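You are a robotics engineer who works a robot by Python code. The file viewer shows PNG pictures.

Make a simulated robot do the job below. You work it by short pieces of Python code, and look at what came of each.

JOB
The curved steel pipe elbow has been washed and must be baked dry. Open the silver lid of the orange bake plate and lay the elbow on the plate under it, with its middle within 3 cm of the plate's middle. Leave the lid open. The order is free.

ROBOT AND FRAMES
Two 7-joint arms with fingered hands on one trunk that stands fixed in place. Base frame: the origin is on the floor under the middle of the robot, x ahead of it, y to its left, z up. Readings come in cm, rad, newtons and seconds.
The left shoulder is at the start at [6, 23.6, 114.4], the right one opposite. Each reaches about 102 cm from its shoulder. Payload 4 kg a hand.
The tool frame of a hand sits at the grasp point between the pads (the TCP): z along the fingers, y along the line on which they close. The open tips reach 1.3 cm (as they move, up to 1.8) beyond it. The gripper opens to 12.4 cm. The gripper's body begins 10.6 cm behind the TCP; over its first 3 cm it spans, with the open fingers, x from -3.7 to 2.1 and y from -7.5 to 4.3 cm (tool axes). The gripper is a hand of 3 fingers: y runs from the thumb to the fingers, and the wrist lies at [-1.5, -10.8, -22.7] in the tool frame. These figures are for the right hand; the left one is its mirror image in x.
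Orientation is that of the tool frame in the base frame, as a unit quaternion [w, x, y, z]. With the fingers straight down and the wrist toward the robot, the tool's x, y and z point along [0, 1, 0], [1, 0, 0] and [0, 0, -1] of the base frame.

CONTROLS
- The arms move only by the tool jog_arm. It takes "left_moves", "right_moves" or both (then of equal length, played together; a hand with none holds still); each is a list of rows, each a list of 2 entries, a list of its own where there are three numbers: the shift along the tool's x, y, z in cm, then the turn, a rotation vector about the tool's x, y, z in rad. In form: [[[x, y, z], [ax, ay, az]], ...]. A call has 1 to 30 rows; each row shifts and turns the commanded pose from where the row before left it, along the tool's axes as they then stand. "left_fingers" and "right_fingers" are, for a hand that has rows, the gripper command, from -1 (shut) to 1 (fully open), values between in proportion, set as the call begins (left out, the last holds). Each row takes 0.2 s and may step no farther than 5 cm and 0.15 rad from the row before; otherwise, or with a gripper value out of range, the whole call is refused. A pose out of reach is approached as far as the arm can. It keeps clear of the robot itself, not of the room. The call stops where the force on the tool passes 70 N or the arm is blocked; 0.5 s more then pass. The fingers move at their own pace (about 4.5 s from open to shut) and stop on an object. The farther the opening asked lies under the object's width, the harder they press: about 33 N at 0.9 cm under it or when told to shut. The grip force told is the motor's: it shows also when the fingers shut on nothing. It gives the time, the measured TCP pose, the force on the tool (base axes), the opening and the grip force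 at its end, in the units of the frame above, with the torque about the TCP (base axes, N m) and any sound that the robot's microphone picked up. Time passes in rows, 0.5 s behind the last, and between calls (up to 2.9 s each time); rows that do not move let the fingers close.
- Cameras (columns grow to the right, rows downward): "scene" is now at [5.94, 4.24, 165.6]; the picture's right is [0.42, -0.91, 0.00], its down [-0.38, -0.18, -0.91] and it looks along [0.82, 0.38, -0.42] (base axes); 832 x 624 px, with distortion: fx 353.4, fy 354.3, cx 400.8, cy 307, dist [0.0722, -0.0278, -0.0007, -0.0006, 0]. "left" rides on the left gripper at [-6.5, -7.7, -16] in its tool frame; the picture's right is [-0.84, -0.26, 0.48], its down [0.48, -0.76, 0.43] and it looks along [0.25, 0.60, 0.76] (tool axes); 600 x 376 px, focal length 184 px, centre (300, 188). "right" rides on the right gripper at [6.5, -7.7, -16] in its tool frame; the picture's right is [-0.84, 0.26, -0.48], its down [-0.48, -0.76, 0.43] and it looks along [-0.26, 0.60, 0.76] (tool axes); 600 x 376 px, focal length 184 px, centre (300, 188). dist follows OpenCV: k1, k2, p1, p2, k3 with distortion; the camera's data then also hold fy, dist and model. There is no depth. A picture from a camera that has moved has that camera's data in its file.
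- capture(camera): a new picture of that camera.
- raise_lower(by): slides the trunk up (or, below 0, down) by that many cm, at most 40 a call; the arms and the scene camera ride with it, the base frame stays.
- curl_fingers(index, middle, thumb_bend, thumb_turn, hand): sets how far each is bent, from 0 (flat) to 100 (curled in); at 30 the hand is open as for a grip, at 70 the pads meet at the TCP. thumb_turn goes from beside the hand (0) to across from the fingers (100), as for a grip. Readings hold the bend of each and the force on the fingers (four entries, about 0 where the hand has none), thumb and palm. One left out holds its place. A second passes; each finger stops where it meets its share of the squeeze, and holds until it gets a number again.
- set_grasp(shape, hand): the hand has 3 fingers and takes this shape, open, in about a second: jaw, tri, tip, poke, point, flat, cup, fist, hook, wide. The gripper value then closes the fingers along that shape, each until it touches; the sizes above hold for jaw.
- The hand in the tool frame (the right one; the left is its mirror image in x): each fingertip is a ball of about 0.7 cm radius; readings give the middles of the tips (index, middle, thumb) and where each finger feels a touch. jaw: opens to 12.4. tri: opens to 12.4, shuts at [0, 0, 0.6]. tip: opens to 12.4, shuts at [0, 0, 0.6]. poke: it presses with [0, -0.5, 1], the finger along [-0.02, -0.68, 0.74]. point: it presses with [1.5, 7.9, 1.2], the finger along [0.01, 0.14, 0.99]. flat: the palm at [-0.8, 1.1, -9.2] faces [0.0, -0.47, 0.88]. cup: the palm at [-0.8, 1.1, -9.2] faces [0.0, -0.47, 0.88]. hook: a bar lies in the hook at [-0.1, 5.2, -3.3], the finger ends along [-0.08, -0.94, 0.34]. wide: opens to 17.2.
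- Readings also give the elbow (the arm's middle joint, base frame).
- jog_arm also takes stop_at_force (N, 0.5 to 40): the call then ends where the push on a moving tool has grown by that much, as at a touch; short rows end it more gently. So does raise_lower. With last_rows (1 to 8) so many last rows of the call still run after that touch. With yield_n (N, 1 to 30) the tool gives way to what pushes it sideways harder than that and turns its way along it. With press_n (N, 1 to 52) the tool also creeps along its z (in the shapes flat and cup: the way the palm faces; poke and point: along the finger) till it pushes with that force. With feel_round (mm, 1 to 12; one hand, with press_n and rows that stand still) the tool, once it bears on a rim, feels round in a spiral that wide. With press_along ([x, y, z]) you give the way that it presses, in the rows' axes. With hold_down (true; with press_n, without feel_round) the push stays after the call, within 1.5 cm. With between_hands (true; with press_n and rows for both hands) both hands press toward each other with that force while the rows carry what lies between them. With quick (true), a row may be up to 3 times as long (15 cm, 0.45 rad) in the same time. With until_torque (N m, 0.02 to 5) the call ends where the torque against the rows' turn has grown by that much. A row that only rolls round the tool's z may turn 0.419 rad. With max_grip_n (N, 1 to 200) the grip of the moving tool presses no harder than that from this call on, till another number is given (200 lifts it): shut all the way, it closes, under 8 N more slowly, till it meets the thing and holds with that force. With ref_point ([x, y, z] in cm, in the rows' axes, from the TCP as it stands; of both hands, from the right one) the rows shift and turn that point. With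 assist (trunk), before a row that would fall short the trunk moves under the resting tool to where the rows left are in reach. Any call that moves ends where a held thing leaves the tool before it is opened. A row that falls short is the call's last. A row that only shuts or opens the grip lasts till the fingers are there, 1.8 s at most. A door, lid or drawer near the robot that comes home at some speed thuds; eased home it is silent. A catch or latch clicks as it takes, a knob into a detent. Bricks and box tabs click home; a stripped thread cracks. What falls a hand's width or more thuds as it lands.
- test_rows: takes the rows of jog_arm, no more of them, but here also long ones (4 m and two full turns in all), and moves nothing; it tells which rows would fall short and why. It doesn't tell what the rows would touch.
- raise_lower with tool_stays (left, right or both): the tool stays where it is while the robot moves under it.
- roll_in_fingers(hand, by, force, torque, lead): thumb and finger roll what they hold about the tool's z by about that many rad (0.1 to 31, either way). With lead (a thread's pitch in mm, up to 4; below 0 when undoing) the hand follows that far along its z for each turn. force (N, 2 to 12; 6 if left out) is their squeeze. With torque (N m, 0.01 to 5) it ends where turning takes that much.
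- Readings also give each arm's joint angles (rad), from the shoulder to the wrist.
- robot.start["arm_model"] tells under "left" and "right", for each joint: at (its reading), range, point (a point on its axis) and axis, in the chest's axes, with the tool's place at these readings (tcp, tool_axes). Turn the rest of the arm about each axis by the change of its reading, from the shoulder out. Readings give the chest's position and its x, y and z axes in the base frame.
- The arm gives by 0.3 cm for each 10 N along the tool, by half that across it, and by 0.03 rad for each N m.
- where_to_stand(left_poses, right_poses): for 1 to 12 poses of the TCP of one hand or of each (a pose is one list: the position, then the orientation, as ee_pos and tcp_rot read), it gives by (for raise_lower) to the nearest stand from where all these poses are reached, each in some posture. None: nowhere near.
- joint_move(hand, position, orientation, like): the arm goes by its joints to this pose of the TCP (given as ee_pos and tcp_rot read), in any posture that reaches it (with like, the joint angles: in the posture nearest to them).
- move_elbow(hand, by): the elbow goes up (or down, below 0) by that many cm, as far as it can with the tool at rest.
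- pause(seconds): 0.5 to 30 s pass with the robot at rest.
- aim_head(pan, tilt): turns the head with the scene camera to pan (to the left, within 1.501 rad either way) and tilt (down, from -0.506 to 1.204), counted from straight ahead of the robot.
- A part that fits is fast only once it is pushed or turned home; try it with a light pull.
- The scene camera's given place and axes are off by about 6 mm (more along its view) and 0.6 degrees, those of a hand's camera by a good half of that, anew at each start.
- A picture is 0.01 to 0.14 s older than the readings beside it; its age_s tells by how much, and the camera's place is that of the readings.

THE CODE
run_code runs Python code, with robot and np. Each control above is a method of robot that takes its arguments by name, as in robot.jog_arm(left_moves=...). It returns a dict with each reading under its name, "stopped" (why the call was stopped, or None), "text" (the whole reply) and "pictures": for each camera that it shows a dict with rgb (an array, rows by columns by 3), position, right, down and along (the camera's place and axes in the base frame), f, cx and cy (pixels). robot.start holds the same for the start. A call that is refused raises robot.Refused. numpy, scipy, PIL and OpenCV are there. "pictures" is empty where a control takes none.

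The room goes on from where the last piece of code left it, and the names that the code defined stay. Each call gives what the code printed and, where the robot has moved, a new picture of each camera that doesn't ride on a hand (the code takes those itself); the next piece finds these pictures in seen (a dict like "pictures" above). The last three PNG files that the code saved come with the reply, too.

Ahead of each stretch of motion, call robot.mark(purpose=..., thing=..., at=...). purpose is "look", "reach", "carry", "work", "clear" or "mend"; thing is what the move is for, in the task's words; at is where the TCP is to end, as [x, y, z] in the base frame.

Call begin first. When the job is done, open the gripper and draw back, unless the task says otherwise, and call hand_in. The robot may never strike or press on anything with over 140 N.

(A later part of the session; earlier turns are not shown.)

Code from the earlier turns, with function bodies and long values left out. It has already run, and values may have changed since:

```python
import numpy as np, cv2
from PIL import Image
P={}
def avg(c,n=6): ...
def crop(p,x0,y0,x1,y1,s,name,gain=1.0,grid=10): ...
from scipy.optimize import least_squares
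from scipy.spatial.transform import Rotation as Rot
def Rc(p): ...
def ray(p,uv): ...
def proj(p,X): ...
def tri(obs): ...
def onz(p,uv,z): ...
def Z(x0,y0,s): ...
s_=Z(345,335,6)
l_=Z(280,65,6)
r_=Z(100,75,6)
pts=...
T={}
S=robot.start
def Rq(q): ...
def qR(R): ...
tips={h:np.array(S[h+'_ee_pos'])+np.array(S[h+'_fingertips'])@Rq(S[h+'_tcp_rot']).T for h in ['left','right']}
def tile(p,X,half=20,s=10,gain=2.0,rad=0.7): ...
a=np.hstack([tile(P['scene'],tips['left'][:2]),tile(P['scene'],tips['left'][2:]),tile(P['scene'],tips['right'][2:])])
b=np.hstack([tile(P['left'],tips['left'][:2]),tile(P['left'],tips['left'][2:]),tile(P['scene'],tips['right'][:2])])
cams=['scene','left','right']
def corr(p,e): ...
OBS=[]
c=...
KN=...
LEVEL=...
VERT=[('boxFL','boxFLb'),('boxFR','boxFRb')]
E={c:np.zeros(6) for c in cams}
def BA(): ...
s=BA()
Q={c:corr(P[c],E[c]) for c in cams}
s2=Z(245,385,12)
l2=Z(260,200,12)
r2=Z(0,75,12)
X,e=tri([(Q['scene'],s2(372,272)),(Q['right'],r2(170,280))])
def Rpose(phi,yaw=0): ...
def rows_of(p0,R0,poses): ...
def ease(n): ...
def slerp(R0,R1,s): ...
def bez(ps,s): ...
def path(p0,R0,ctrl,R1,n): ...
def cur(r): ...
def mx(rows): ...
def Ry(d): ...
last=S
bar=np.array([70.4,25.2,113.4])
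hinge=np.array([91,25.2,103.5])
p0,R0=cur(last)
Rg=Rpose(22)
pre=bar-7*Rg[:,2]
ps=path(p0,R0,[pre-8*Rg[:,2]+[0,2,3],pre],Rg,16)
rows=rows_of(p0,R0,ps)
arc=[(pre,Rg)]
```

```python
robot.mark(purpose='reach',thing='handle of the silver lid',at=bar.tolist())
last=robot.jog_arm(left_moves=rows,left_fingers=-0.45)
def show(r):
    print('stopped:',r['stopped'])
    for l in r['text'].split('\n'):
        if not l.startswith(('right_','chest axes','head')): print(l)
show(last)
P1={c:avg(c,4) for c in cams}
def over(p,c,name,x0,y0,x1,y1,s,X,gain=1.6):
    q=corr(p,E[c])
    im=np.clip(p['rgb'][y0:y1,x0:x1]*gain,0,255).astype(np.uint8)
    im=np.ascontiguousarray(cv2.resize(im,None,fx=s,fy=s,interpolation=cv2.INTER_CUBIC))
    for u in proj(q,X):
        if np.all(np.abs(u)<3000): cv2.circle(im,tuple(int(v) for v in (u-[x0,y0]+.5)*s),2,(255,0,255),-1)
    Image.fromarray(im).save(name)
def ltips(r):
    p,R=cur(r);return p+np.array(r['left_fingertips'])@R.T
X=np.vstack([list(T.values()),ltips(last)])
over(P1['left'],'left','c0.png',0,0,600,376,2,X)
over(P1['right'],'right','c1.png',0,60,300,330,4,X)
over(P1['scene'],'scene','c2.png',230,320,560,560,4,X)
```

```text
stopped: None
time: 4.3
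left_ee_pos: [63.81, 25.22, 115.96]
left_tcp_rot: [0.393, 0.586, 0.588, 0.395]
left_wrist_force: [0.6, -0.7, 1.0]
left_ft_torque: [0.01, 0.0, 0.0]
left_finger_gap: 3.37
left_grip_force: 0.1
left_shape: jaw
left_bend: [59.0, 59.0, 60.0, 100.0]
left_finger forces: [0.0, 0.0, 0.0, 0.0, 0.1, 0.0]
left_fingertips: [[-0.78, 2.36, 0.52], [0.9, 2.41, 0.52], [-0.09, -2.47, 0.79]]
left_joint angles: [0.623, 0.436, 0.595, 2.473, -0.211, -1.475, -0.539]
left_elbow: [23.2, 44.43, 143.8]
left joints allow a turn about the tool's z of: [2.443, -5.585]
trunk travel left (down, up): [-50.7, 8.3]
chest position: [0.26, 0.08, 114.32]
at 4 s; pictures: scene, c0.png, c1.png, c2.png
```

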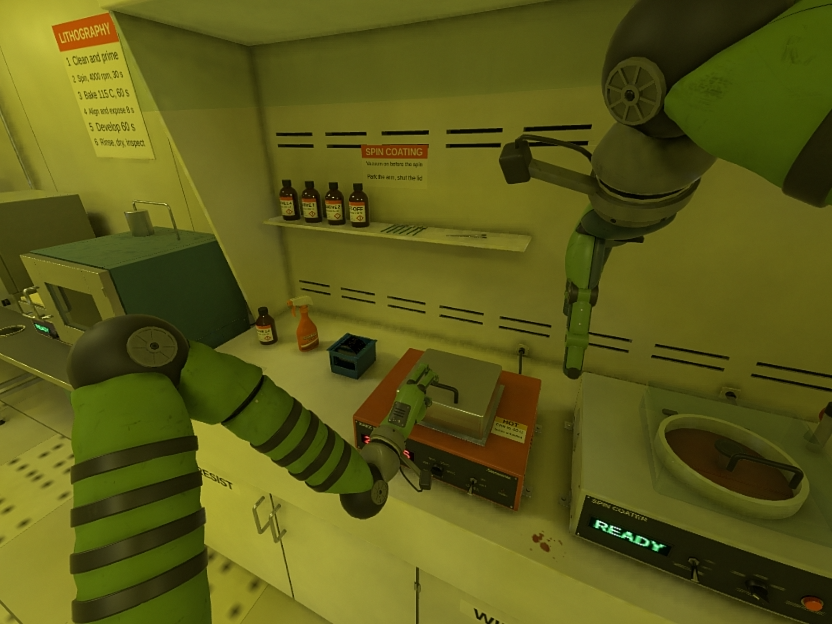

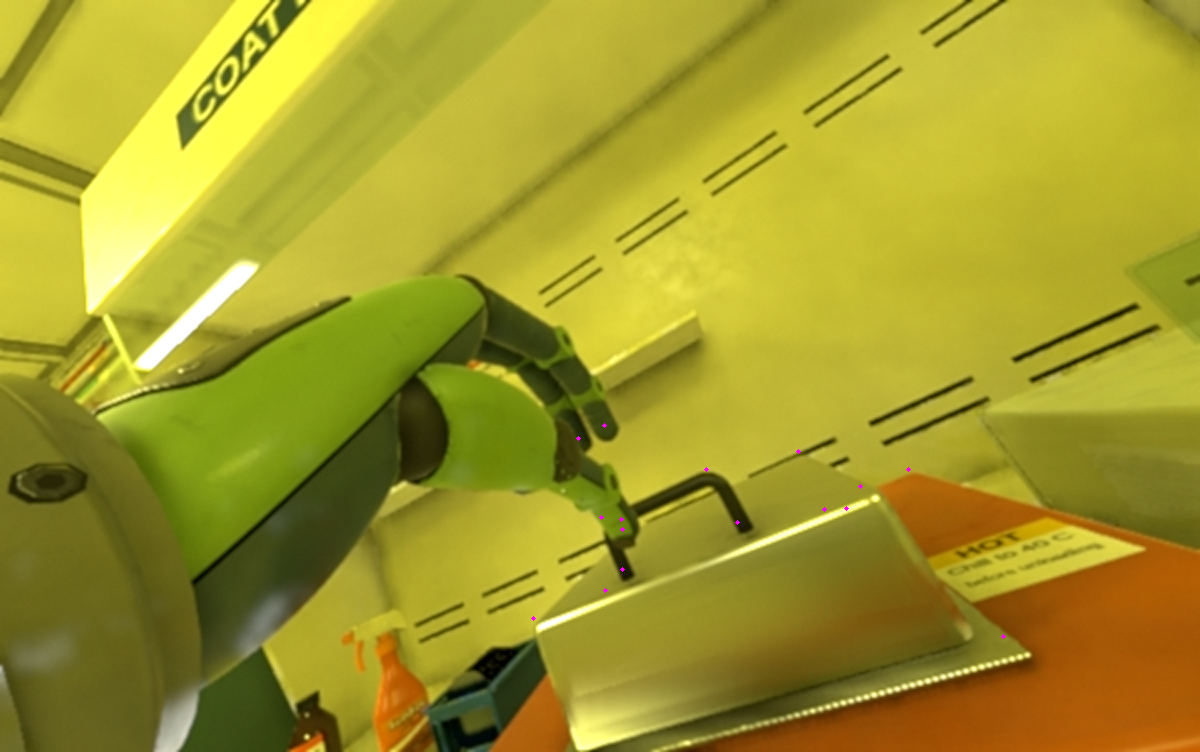

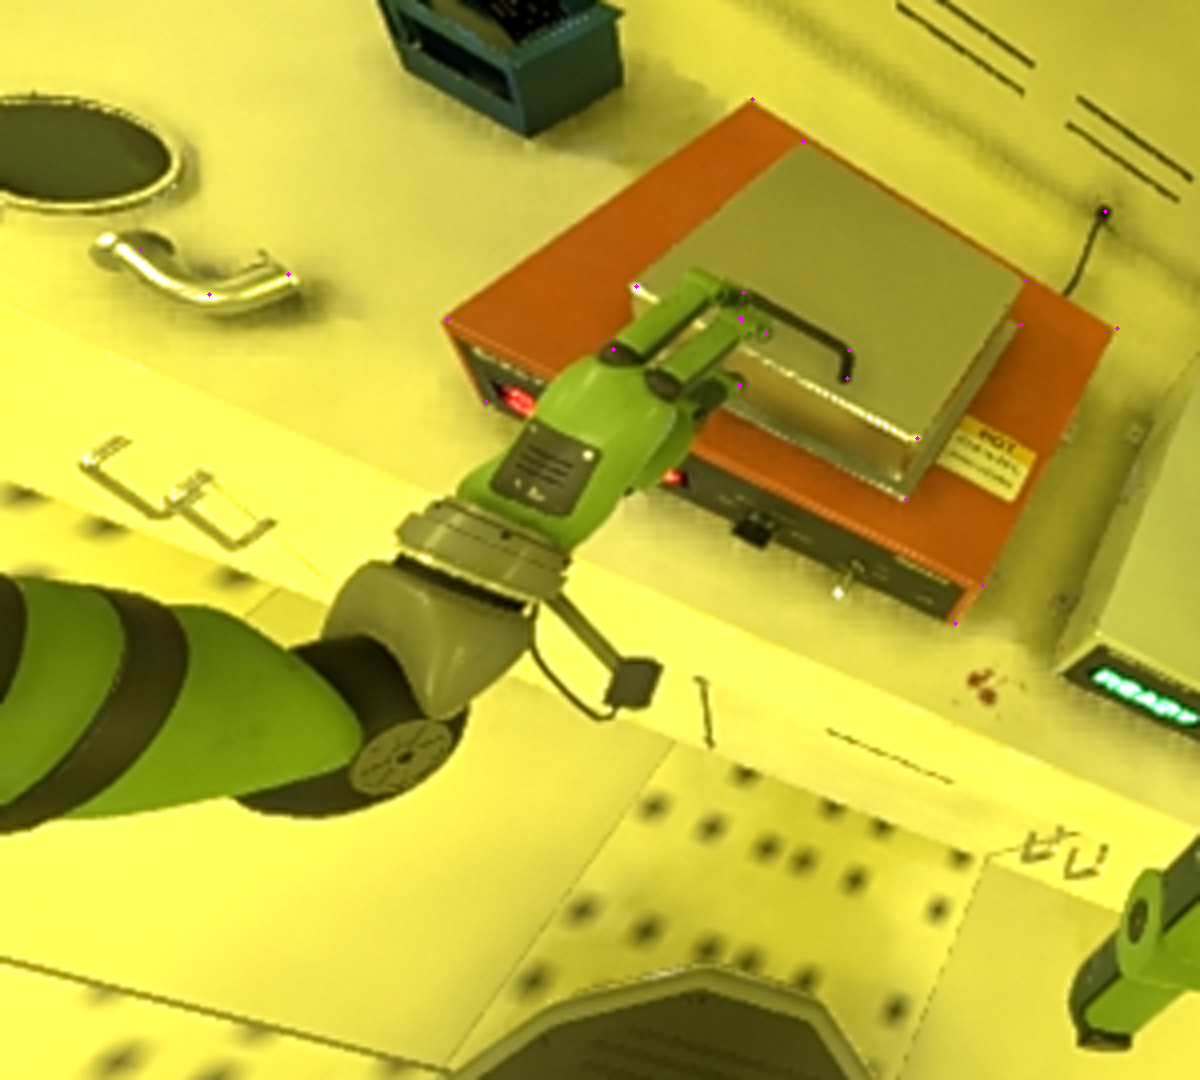

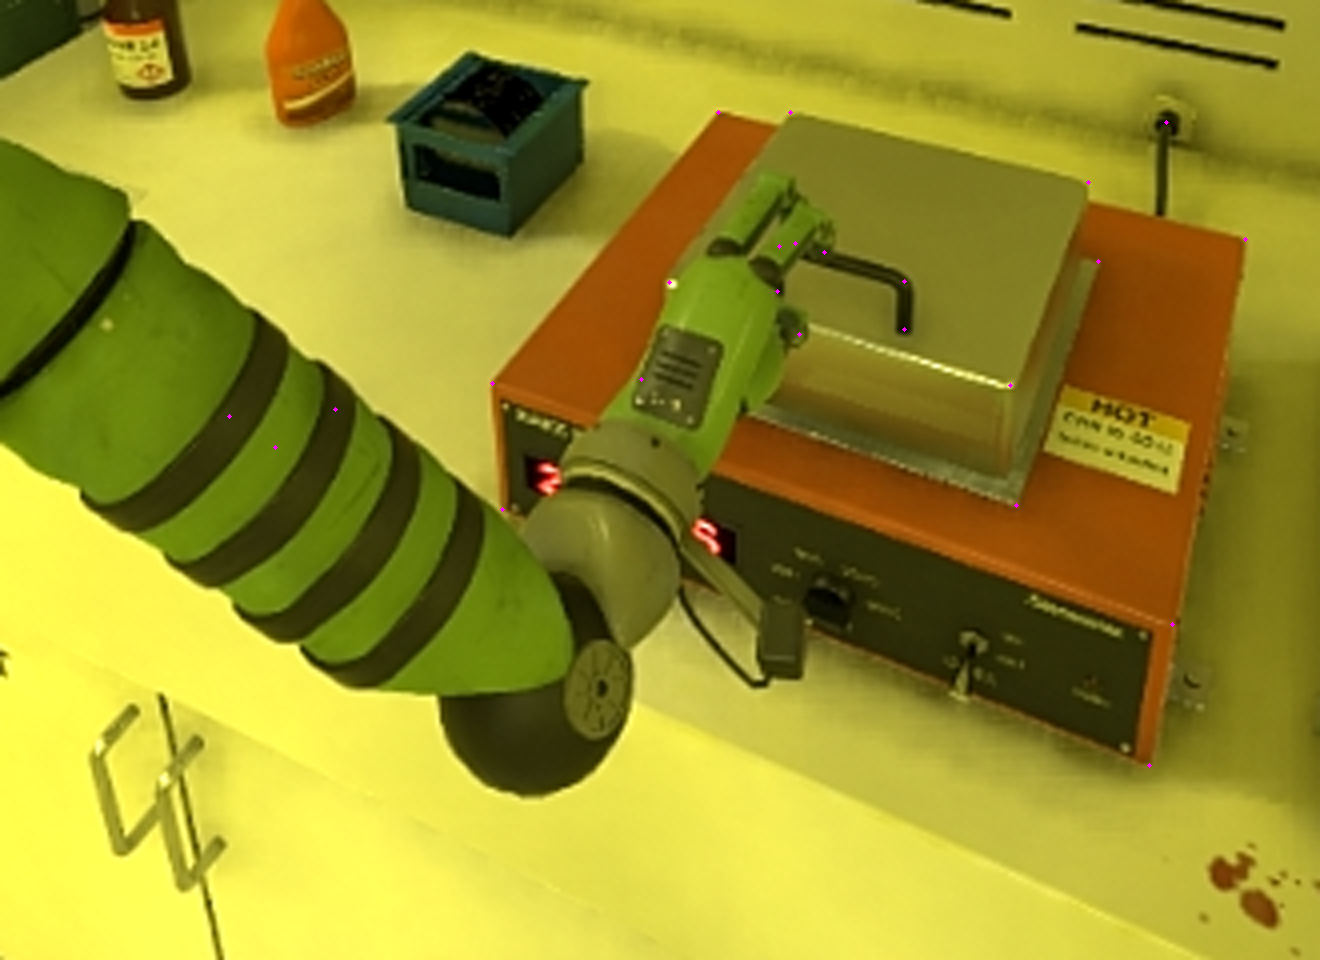

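```python
crop(P1['left'],200,130,460,330,5,'c0.png',1.8)
crop(P1['left'],380,210,600,376,5,'c1.png',1.6)
```

```text
at 4 s; pictures: c0.png, c1.png
```

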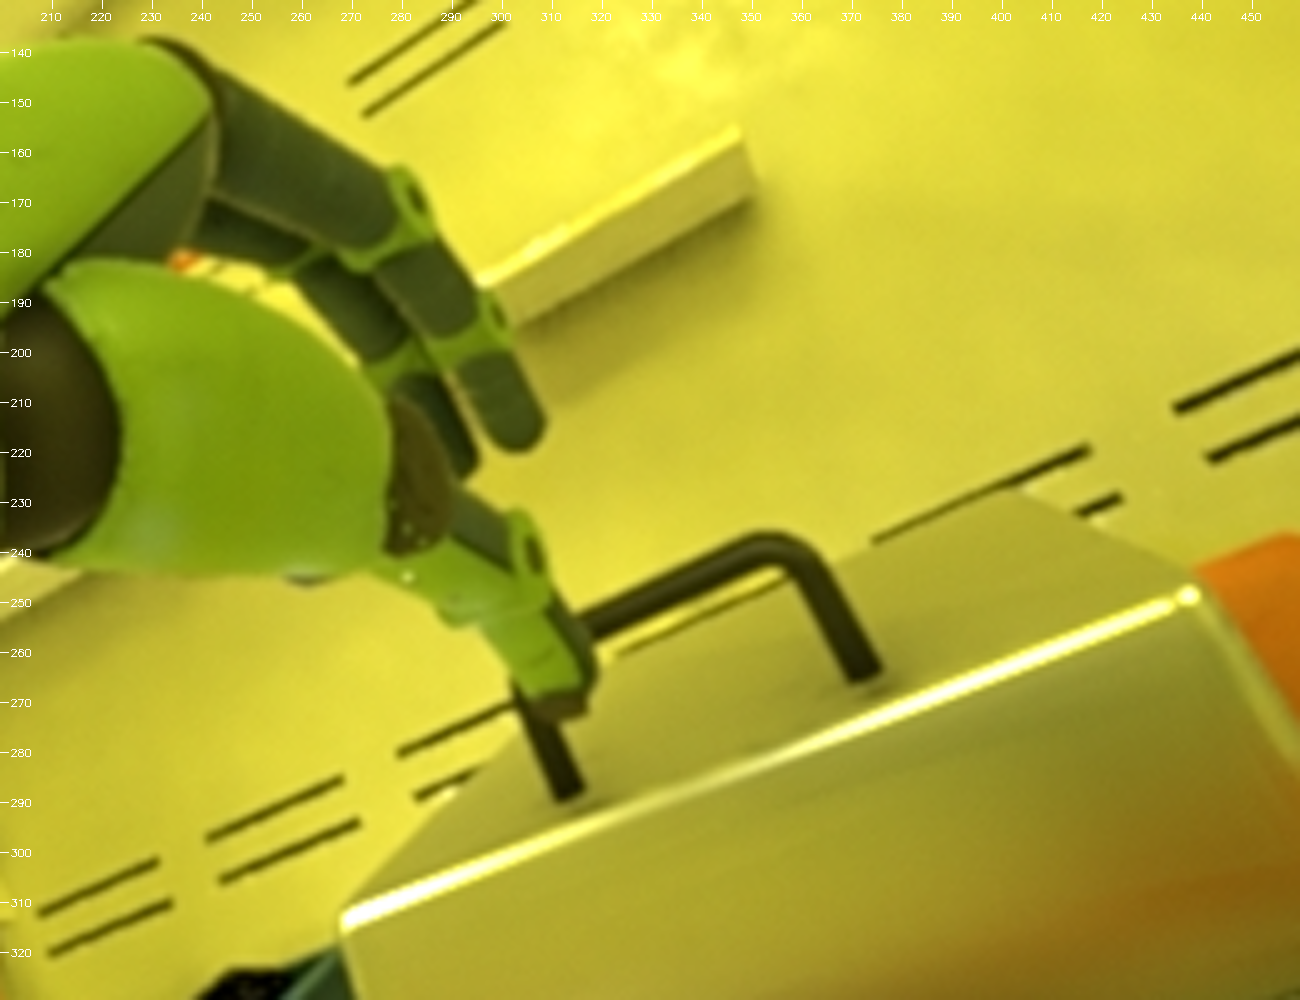

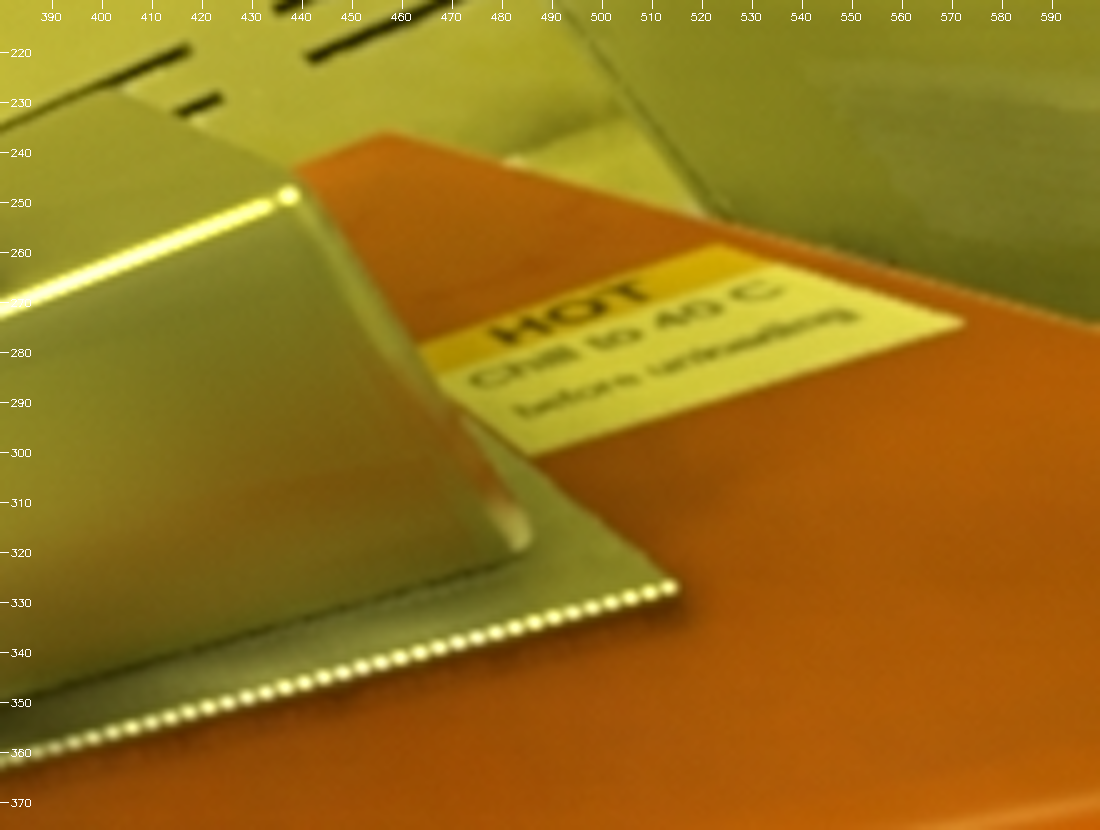

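```python
a_=Z(200,130,5);b_=Z(380,210,5)
for n,uv,sg in [('hL',a_(570,795),1),('hR',a_(866,676),1),('hRt',a_(785,540),1.5),('lidFL',a_(348,920),1),('lidFR',a_(1188,596),1),('lidBR',a_(1015,488),1),('boxBR',b_(386,131),.6),('plFR',b_(677,587),1)]:
    OBS.append((n,'left',P1['left'],np.array(uv),sg))
KN.append(('left',P1['left'],ltips(last)[0],a_(514,420),1.2))
s=BA()
Q={c:corr(P[c],E[c]) for c in cams}
for k,v in {'eA':[(522,470),(378,397),(400,575)],'eB':[(835,455),(525,215),(845,645)],'eM':[(660,553),(505,365),(620,712)]}.items():
    X,e=tri([(Q[c],f(*q)) for c,f,q in zip(cams,[s2,l2,r2],v)]);T[k]=X;print(k,X.round(1),e)
q=corr(P1['left'],E['left'])
xb=(T['hL'][0]+T['hR'][0])/2
for uv in [(600,621),(670,588),(740,554),(663,573),(677,603)]:
    o,v=ray(q,a_(*uv));print((o+v*(xb-o[0])/v[0]).round(2))
# finger outlines in the tool frame
p,R=cur(last)
for nm,uv,x in [('idx tip',(514,420),-.8),('idx DIP',(495,315),-1.7),('idx PIP',(412,195),-1.9),('idx DIP in',(445,360),-1),('th IP',(532,552),-.9),('th nail',(560,720),0),('th back',(455,626),0),('th back2',(385,575),0),('th base',(300,580),0),('th base2',(100,565),0)]:
    o,v=ray(q,a_(*uv));o=R.T@(o-p);v=R.T@v;print(nm,(o+v*(x-o[0])/v[0]).round(1))
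```

```text
scene [ 0.26  0.29 -0.09] [-0.6  -0.65  0.43]
left [ 0.07 -0.17  0.39] [0.21 0.26 0.05]
right [-0.36  0.2   0.34] [-0.59  0.25  0.1 ]
boxBL [ 99.61  46.02 101.51] [0.33 0.18 0.18]
boxBR [ 99.72   4.29 101.52] [0.34 0.14 0.17]
boxFL [ 64.07  45.94 101.5 ] [0.17 0.14 0.17]
boxFLb [64.08 45.98 90.68] [0.19 0.16 0.23]
boxFR [ 64.05   4.31 101.49] [0.18 0.13 0.17]
boxFRb [64.13  4.24 90.69] [0.2  0.14 0.23]
hL [ 70.73  29.16 109.44] [0.17 0.11 0.13]
hLt [ 70.67  29.04 112.87] [0.18 0.11 0.15]
hR [ 70.74  21.12 109.42] [0.18 0.1  0.13]
hRt [ 70.72  21.28 112.85] [0.18 0.1  0.14]
lidBL [ 90.41  36.02 109.26] [0.29 0.14 0.2 ]
lidBR [ 90.41  14.34 109.25] [0.28 0.12 0.18]
lidFL [ 69.29  35.76 109.01] [0.17 0.12 0.13]
lidFR [ 69.28  14.51 108.99] [0.18 0.1  0.12]
plBR [ 91.85  13.15 102.14] [0.34 0.15 0.19]
plFL [ 67.63  37.04 102.17] [0.19 0.13 0.18]
plFR [ 67.62  13.2  102.13] [0.2  0.11 0.16]
plug [126.3   12.58  93.96] [0.84 0.18 0.53]
cost 22.356923782879342 107
eA [63.1 68.4 90.9] [array([-0.7, -0.1]), array([ 0.3, -0. ]), array([ 0.7, -0.1])]
eB [65.9 61.  91.9] [array([-0.3, -0.7]), array([0.2, 0.4]), array([0.9, 0.3])]
eM [62.4 63.7 90.5] [array([-0.8,  0.6]), array([ 0.2, -0.5]), array([-0.2, -0.4])]
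[ 70.73  26.5  113.  ]
[ 70.73  24.43 113.02]
[ 70.73  22.43 113.06]
[ 70.73  24.42 113.42]
[ 70.73  24.44 112.63]
idx tip [-0.8  2.2  0.4]
idx DIP [-1.7  3.6 -1.2]
idx PIP [-1.9  4.8 -4.1]
idx DIP in [-1.   2.2 -2.7]
th IP [-0.9 -1.2 -1. ]
th nail [ 0.  -3.6  0.2]
th back [ 0.  -2.4 -2.8]
th back2 [ 0.  -2.  -4.5]
th base [ 0.  -2.5 -6.5]
th base2 [ 0.  -3.  -9.6]
at 4 s; pictures: none, as the robot has not moved
```

```python
bar=np.array([70.73,25.15,113.0])
p0,R0=cur(last)
g1=bar-Rg@np.array([0,0.3,-0.7]); g2=bar-Rg@np.array([0,0.65,-1.3])
robot.mark(purpose='reach',thing='handle of the silver lid',at=g2.tolist())
rows=rows_of(p0,R0,path(p0,R0,[bar-Rg@np.array([0,0,0.5]),g1],Rg,8))
last=robot.jog_arm(left_moves=rows,left_fingers=2.1/6.2-1)
show(last)
P2={c:avg(c,3) for c in ['left','right']}
X=np.vstack([bar,ltips(last)])
over(P2['left'],'left','c0.png',200,130,460,330,4,X)
over(P2['right'],'right','c1.png',130,90,270,210,7,X)
```

```text
stopped: None
time: 6.5
left_ee_pos: [71.34, 24.98, 112.57]
left_tcp_rot: [0.395, 0.586, 0.586, 0.397]
left_wrist_force: [-2.9, -1.2, 0.5]
left_ft_torque: [-0.01, 0.0, 0.0]
left_finger_gap: 2.09
left_grip_force: 0.1
left_shape: jaw
left_bend: [64.0, 63.0, 63.0, 100.0]
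left_finger forces: [0.0, 0.0, 0.0, 0.1, 2.6, 0.0]
left_fingertips: [[-0.79, 1.73, 0.48], [0.89, 1.77, 0.51], [0.06, -1.79, 0.78]]
left_touch: [-, -, [-0.33, -0.01, -1.2]]
left_joint angles: [0.56, 0.627, 0.538, 2.251, -0.264, -1.424, -0.581]
left_elbow: [28.85, 45.19, 138.49]
left joints allow a turn about the tool's z of: [6.283, -5.585]
trunk travel left (down, up): [-50.7, 8.3]
chest position: [0.26, 0.07, 114.32]
at 7 s; pictures: scene, c0.png, c1.png
```

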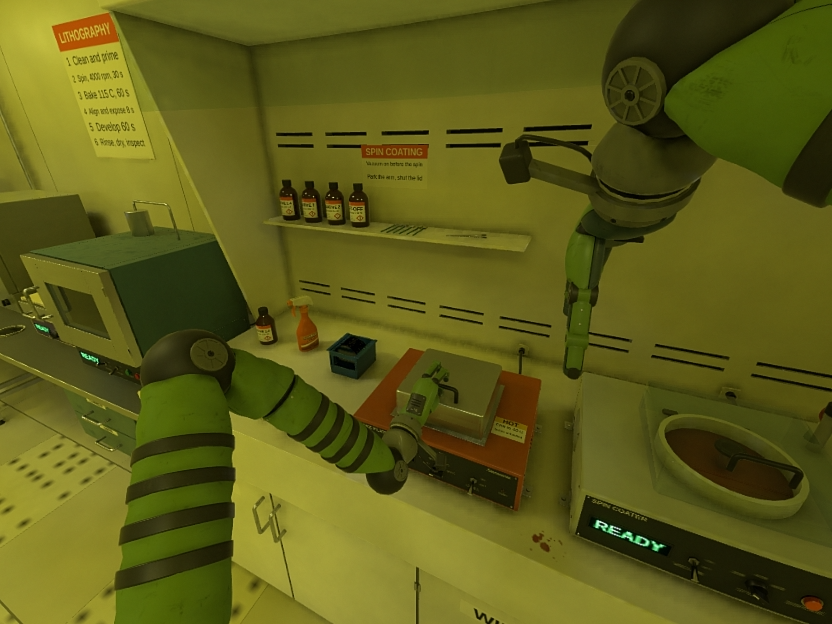

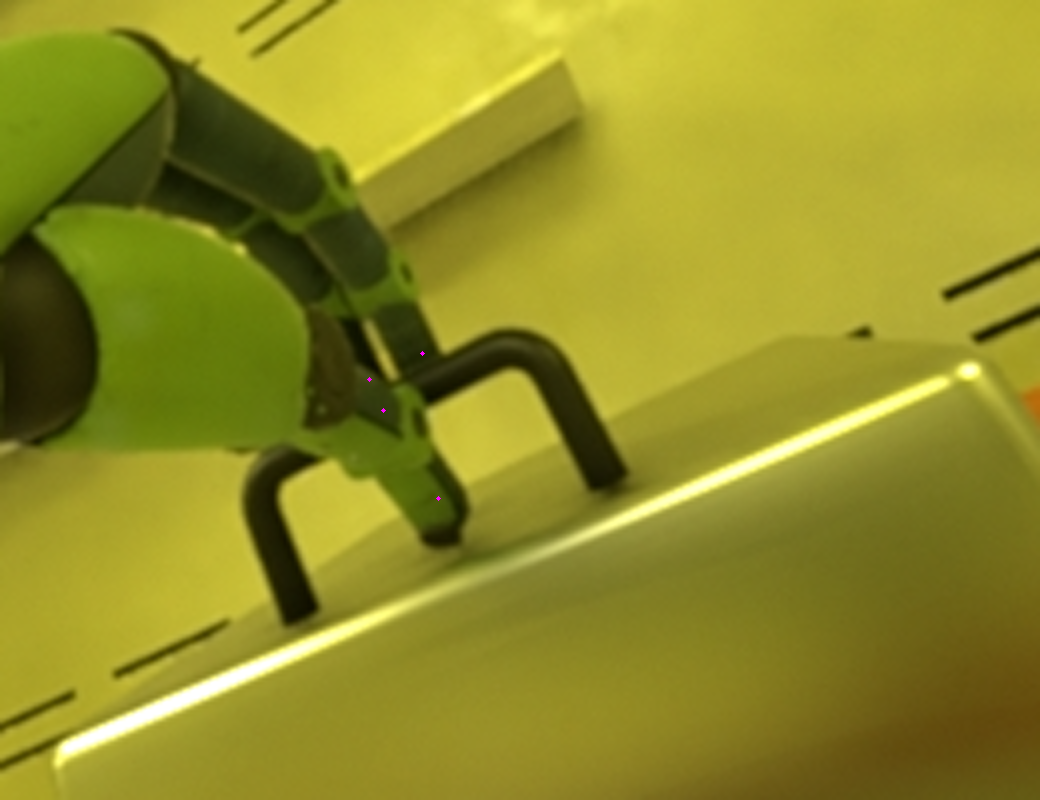

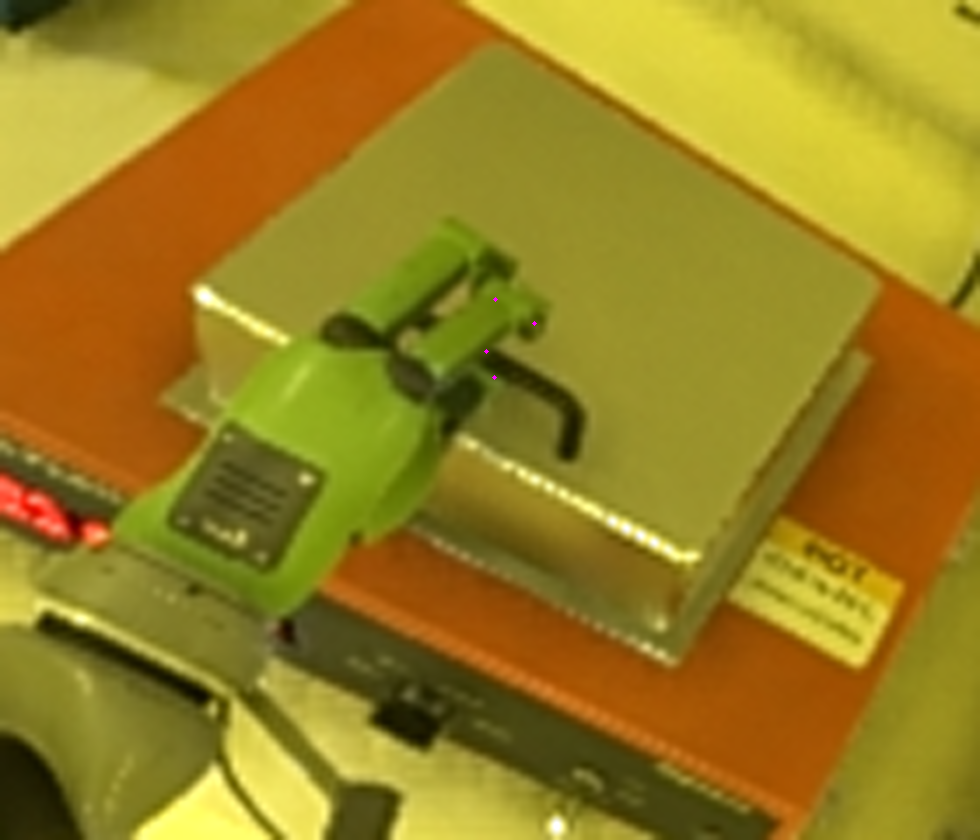

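```python
last=robot.jog_arm(left_moves=[[[0,-0.15,0.2],[0,0,0]],[[0,-0.15,0.15],[0,0,0]],[[0,0,0],[0,0,0]]],left_fingers=-1,max_grip_n=12)
show(last)
P2={c:avg(c,3) for c in ['left','right']}
X=np.vstack([bar,ltips(last)])
over(P2['left'],'left','c0.png',200,130,460,330,4,X)
```

```text
stopped: None
time: 7.8
left_ee_pos: [71.39, 25.1, 112.06]
left_tcp_rot: [0.395, 0.586, 0.586, 0.397]
left_wrist_force: [-5.1, 0.7, 0.6]
left_ft_torque: [0.02, -0.05, 0.0]
left_finger_gap: 0.67
left_grip_force: 5.1
left_shape: jaw
left_bend: [71.0, 70.0, 66.0, 100.0]
left_finger forces: [1.0, 0.1, 0.0, 0.0, 6.3, 0.0]
left_fingertips: [[-0.65, 0.49, 0.45], [0.86, 0.66, 0.42], [0.0, -1.17, 0.82]]
left_touch: [[-0.94, 1.07, -0.82], -, [-0.34, 0.2, -1.5]]
left_joint angles: [0.559, 0.639, 0.532, 2.244, -0.272, -1.428, -0.583]
left_elbow: [29.53, 45.41, 138.34]
left joints allow a turn about the tool's z of: [6.283, -5.585]
trunk travel left (down, up): [-50.7, 8.3]
chest position: [0.22, 0.08, 114.31]
at 8 s; pictures: scene, c0.png
```

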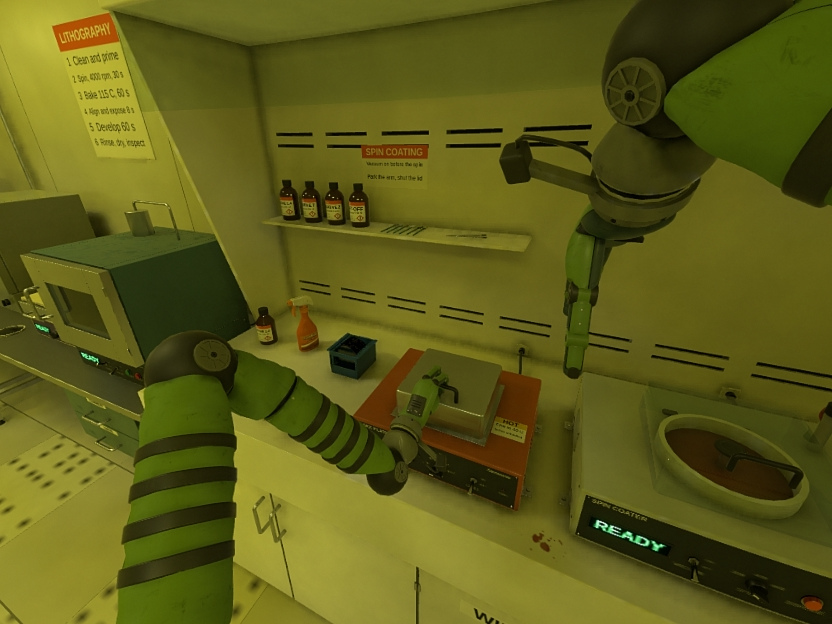

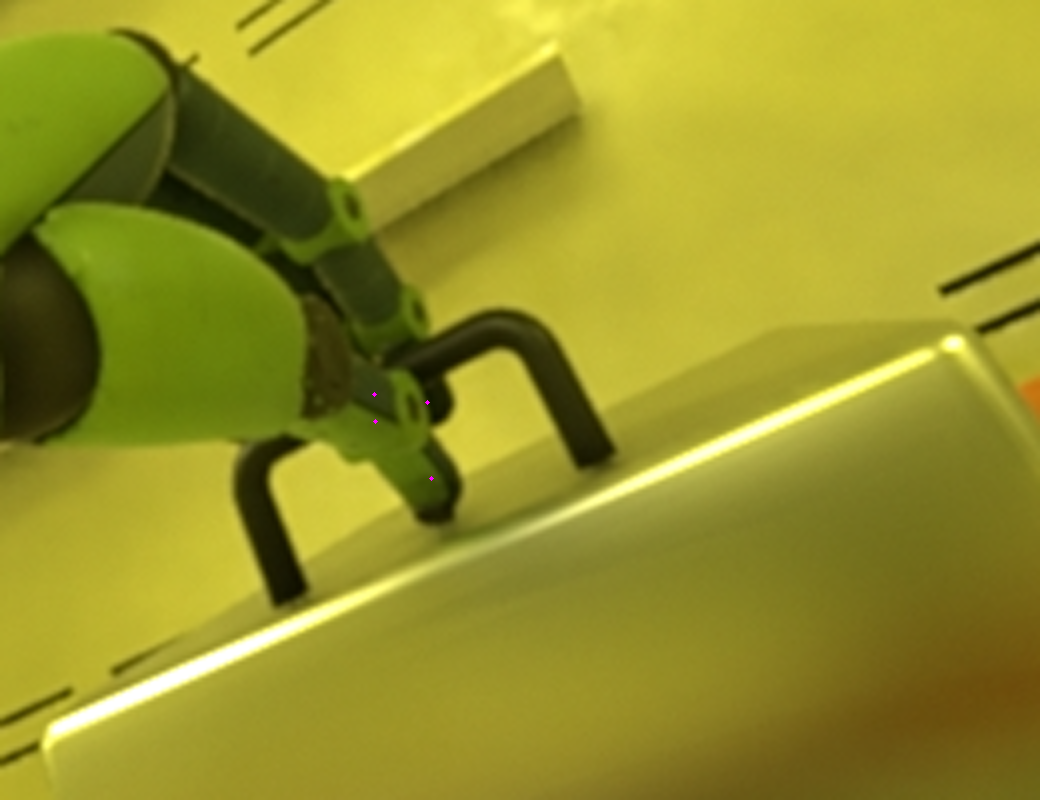

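```python
p0,R0=cur(last)
off=np.array([0,0.65,-1.15])
b0=p0+R0@off;print(b0)
hinge=np.array([92,25.15,102.5])
def arcpose(th,phi,b0=b0):
    R=Rpose(phi);return hinge+Ry(th)@(b0-hinge)-R@off,R
robot.mark(purpose='work',thing='silver lid of the bake plate',at=arcpose(88,60)[0].tolist())
ps=[arcpose(t,22+t*.35) for t in np.linspace(0,18,9)[1:]]
rows=rows_of(*arcpose(0,22),ps)
last=robot.jog_arm(left_moves=rows,stop_at_force=20)
show(last)
P3={c:avg(c,3) for c in cams}
lidn=['plFL','plFR','plBR','lidFL','lidFR','lidBL','lidBR','hL','hR','hLt','hRt']
def lidpts(th,h): return np.array([h+Ry(th)@(T[n]-h) for n in lidn])
X=lidpts(18,hinge)
over(P3['left'],'left','c0.png',150,100,600,376,3,X)
over(P3['right'],'right','c1.png',130,70,280,210,7,X)
over(P3['scene'],'scene','c2.png',360,320,530,470,7,X)
```

```text
[ 70.56544896  25.09627639 113.09203765]
stopped: None
time: 11.3
left_ee_pos: [75.78, 25.15, 117.92]
left_tcp_rot: [0.363, 0.606, 0.607, 0.363]
left_wrist_force: [1.4, -2.9, -3.8]
left_ft_torque: [0.04, 0.0, 0.07]
left_finger_gap: 0.0
left_grip_force: 11.8
left_shape: jaw
left_bend: [70.0, 71.0, 71.0, 100.0]
left_finger forces: [10.1, 0.1, 0.0, 0.0, 13.1, 0.0]
left_fingertips: [[-0.83, 0.55, 0.48], [0.83, 0.24, 0.26], [0.04, -0.8, 0.76]]
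left_touch: [[-0.95, 1.26, -0.78], -, [-0.32, 0.46, -1.51]]
left_joint angles: [0.506, 0.51, 0.576, 2.107, -0.089, -1.108, -0.574]
left_elbow: [26.43, 43.31, 142.4]
left joints allow a turn about the tool's z of: [5.76, -5.76]
trunk travel left (down, up): [-50.7, 8.3]
chest position: [0.26, 0.06, 114.23]
at 11 s; pictures: scene, c0.png, c1.png, c2.png
```

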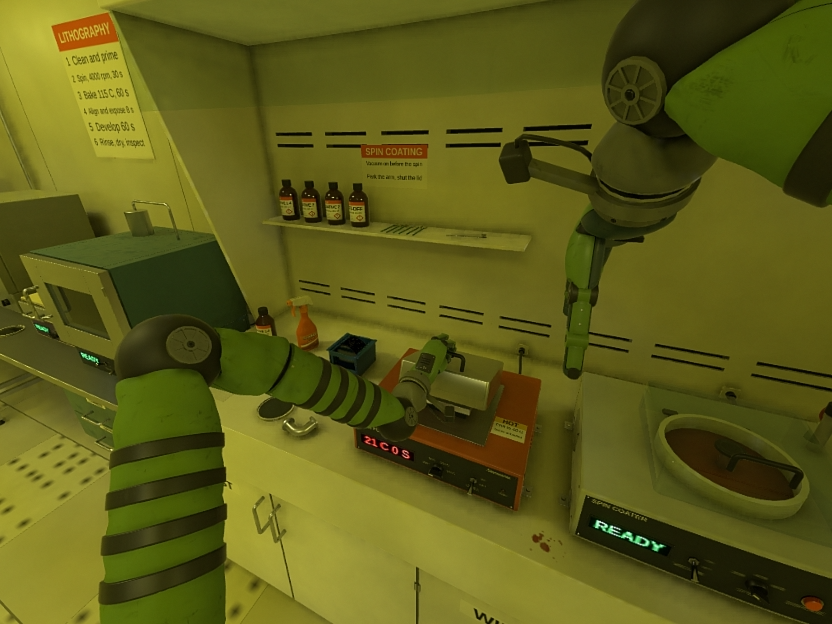

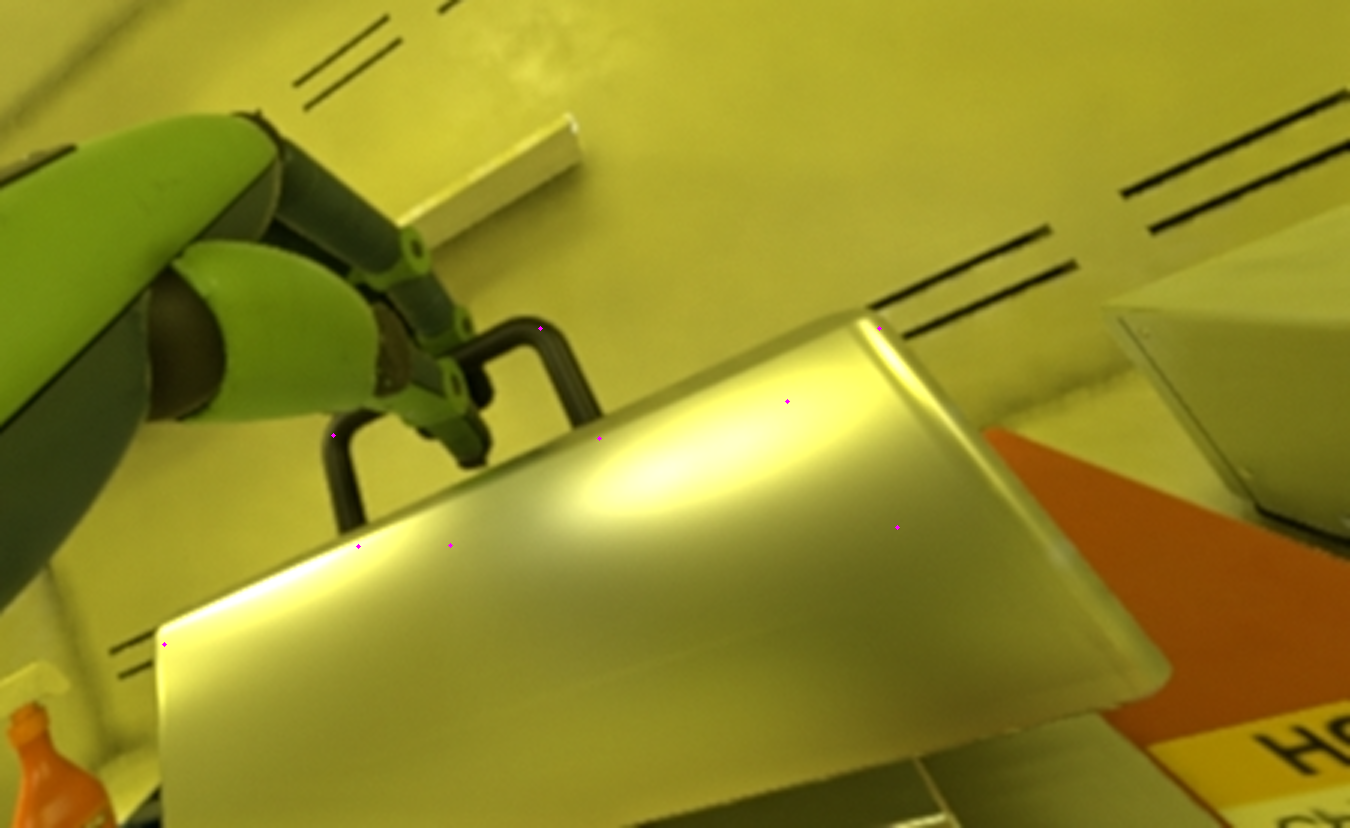

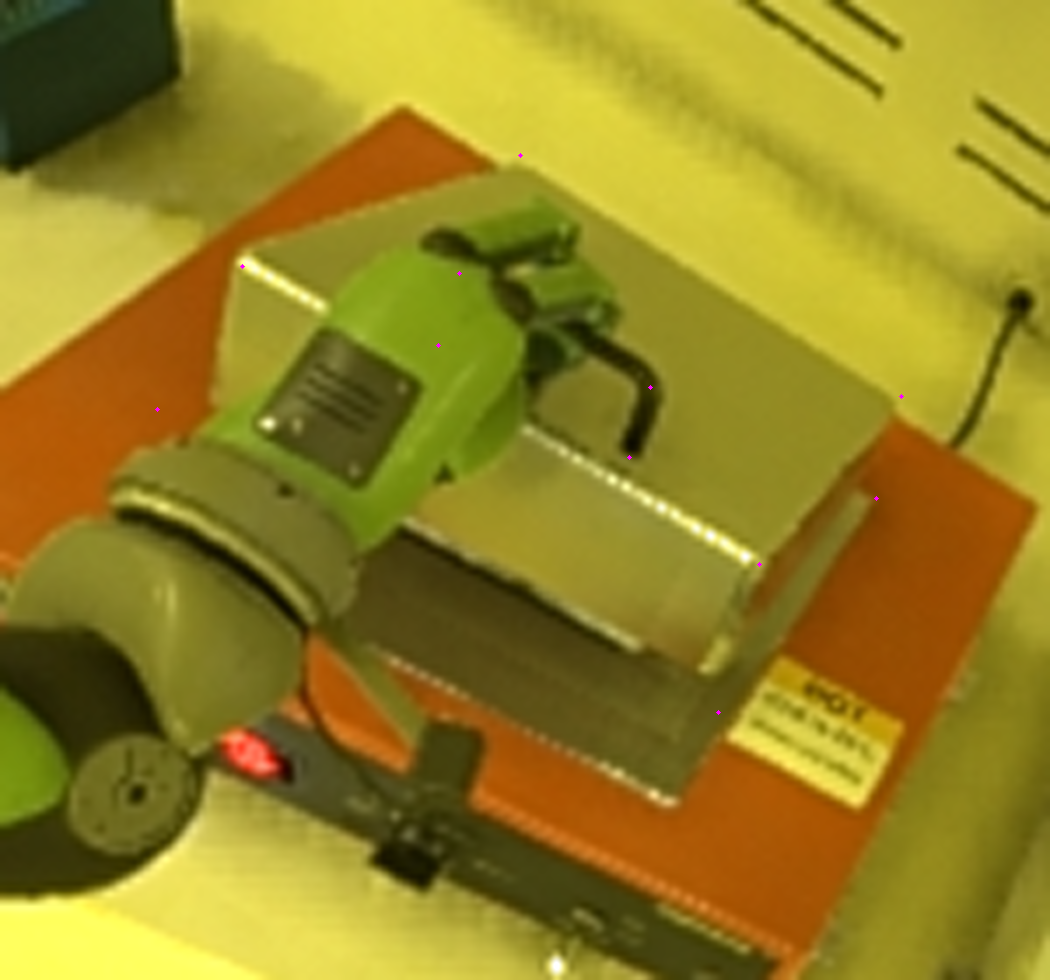

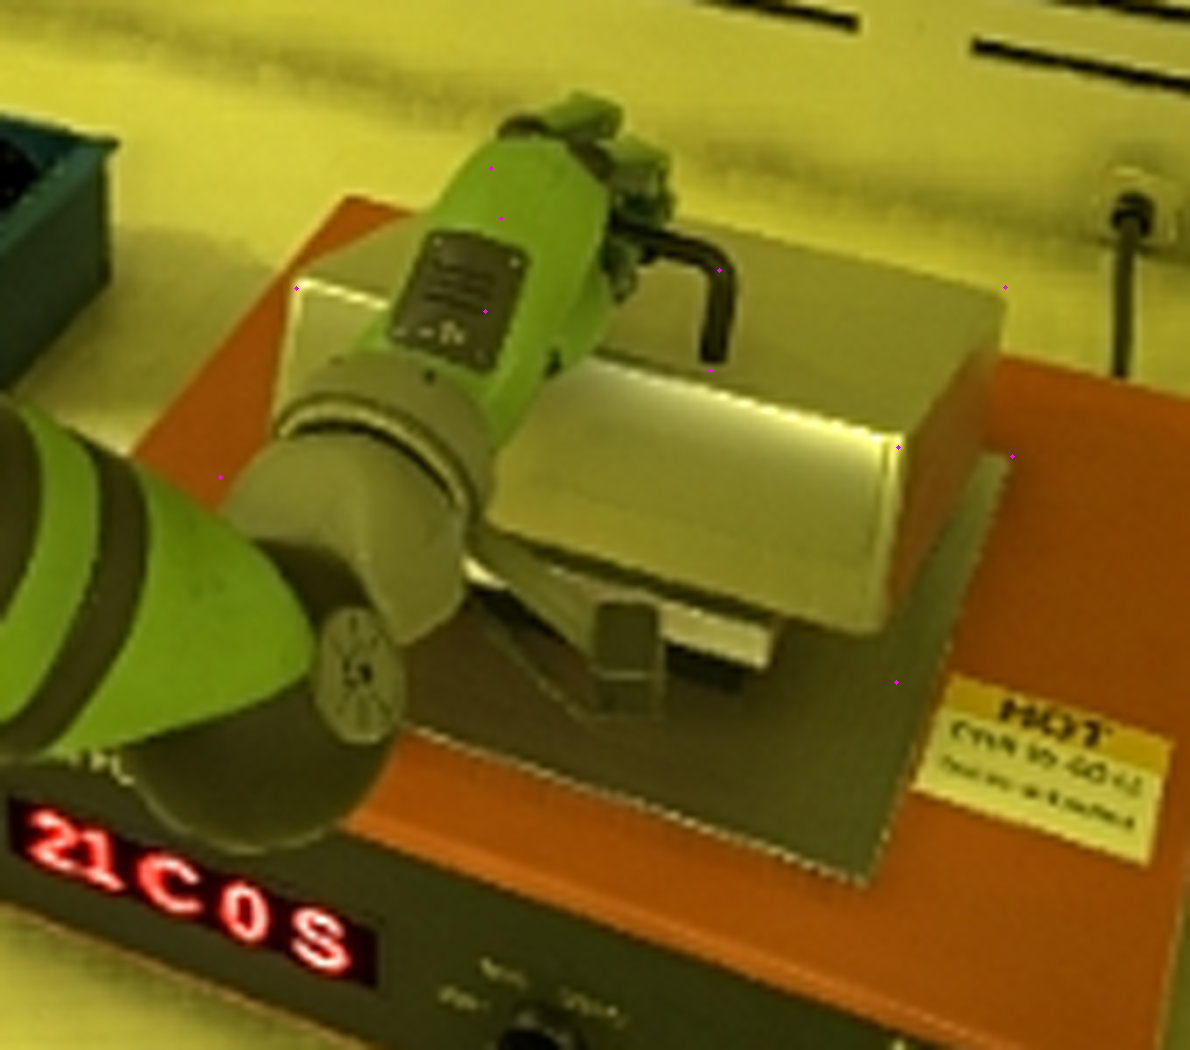

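```python
l3=Z(150,100,3);r3=Z(130,70,7);s3=Z(360,320,7)
HO=[[('left',P3['left'],'hRt',l3(541,322),1.5),('right',P3['right'],'lidFL',r3(244,262),.4),('right',P3['right'],'lidFR',r3(753,558),.6),('right',P3['right'],'lidBR',r3(897,405),.5),('right',P3['right'],'lidBL',r3(518,163),.5),('right',P3['right'],'hR',r3(632,450),.5),('right',P3['right'],'hRt',r3(655,378),.5),
('scene',P3['scene'],'lidFL',s3(299,282),.4),('scene',P3['scene'],'lidFR',s3(900,440),.4),('scene',P3['scene'],'lidBR',s3(1006,295),.5),('scene',P3['scene'],'hR',s3(713,358),.5),('scene',P3['scene'],'hRt',s3(723,262),.5)]]
def fith():
    def res(x):
        h=np.array([x[0],25.15,x[1]]);r=[]
        for th,L in zip(x[2:],HO):
            for c,p,n,uv,sg in L: r+=list((proj(corr(p,E[c]),h+Ry(th)@(T[n]-h))[0]-uv)/sg)
        return r
    s=least_squares(res,[92,102.5]+[20+30*i for i in range(len(HO))]);print(s.x.round(2),np.sqrt(np.diag(np.linalg.inv(s.jac.T@s.jac))).round(2),s.fun.round(1));return s.x
x=fith()
p,R=cur(last);b1=p+R@np.array([0,.86,-1.15]);h=np.array([x[0],25.15,x[1]])
print(b1,np.linalg.norm(b1-h),np.linalg.norm(b0-h),np.linalg.norm(bar-h))
```

```text
[ 90.81 103.16  19.85] [0.3  0.31 0.3 ] [-0.5  0.2  0.3 -0.8  2.1  0.3  0.5 -0.7  0.2 -0.2 -0.1  0.7 -0.2  0.8
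 -0.4 -0.5 -0.  -0.6 -0.7  0.6 -0.4  1.3 -0.2  0.1]
[ 75.1728401   25.15020844 119.22132886] 22.411687736626472 22.54475375740572 22.356423685666456
at 11 s; pictures: none, as the robot has not moved
```

```python
hinge=np.array([90.8,25.15,103.1]);off=np.array([0,.86,-1.15])
b0=hinge+Ry(-20)@(b1-hinge)
def arcpose(th,phi):
    R=Rpose(phi);return hinge+Ry(th)@(b0-hinge)-R@off,R
ps=[arcpose(20+60*s,28.3+(58-28.3)*s) for s in ease(18)]
rows=rows_of(*arcpose(20,28.3),ps);print(mx(rows))
t=robot.test_rows(left_moves=rows)['text'];print(t)
if t.startswith('every'):
    last=robot.jog_arm(left_moves=rows)
    show(last)
    P4={c:avg(c,3) for c in cams}
    lidn=lidn[3:]
    X=lidpts(80,hinge)
    over(P4['left'],'left','c0.png',100,100,600,376,2.5,X)
    over(P4['right'],'right','c1.png',130,40,310,210,6,X)
    over(P4['scene'],'scene','c2.png',360,260,560,470,5,X)
```

```text
(np.float64(1.976371943826482), np.float64(0.04500637673958394))
every row is in reach
left fingertips at the last pose, as now bent (base frame): [[97.5, 24.2, 123.4], [97.1, 25.9, 123.4], [96.5, 25.0, 122.4]]
stopped: None
time: 15.5
left_ee_pos: [96.77, 25.08, 123.4]
left_tcp_rot: [0.194, 0.678, 0.681, 0.198]
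left_wrist_force: [-4.1, -1.0, -15.6]
left_ft_torque: [0.04, -0.02, 0.04]
left_finger_gap: 0.14
left_grip_force: 12.0
left_shape: jaw
left_bend: [71.0, 71.0, 67.0, 100.0]
left_finger forces: [10.8, 3.5, 0.1, 0.0, 16.8, 0.0]
left_fingertips: [[-0.85, 0.36, 0.52], [0.83, 0.24, 0.26], [-0.02, -1.24, 0.77]]
left_touch: [[-0.99, 0.87, -0.44], [0.85, 0.61, -0.41], [-0.28, 0.11, -1.1]]
left_joint angles: [0.045, 0.848, 0.278, 0.88, 1.995, -0.358, -2.508]
left_elbow: [38.44, 31.84, 136.28]
left joints allow a turn about the tool's z of: [0.175, -1.047]
trunk travel left (down, up): [-50.7, 8.3]
chest position: [0.3, 0.09, 114.34]
at 16 s; pictures: scene, c0.png, c1.png, c2.png
```

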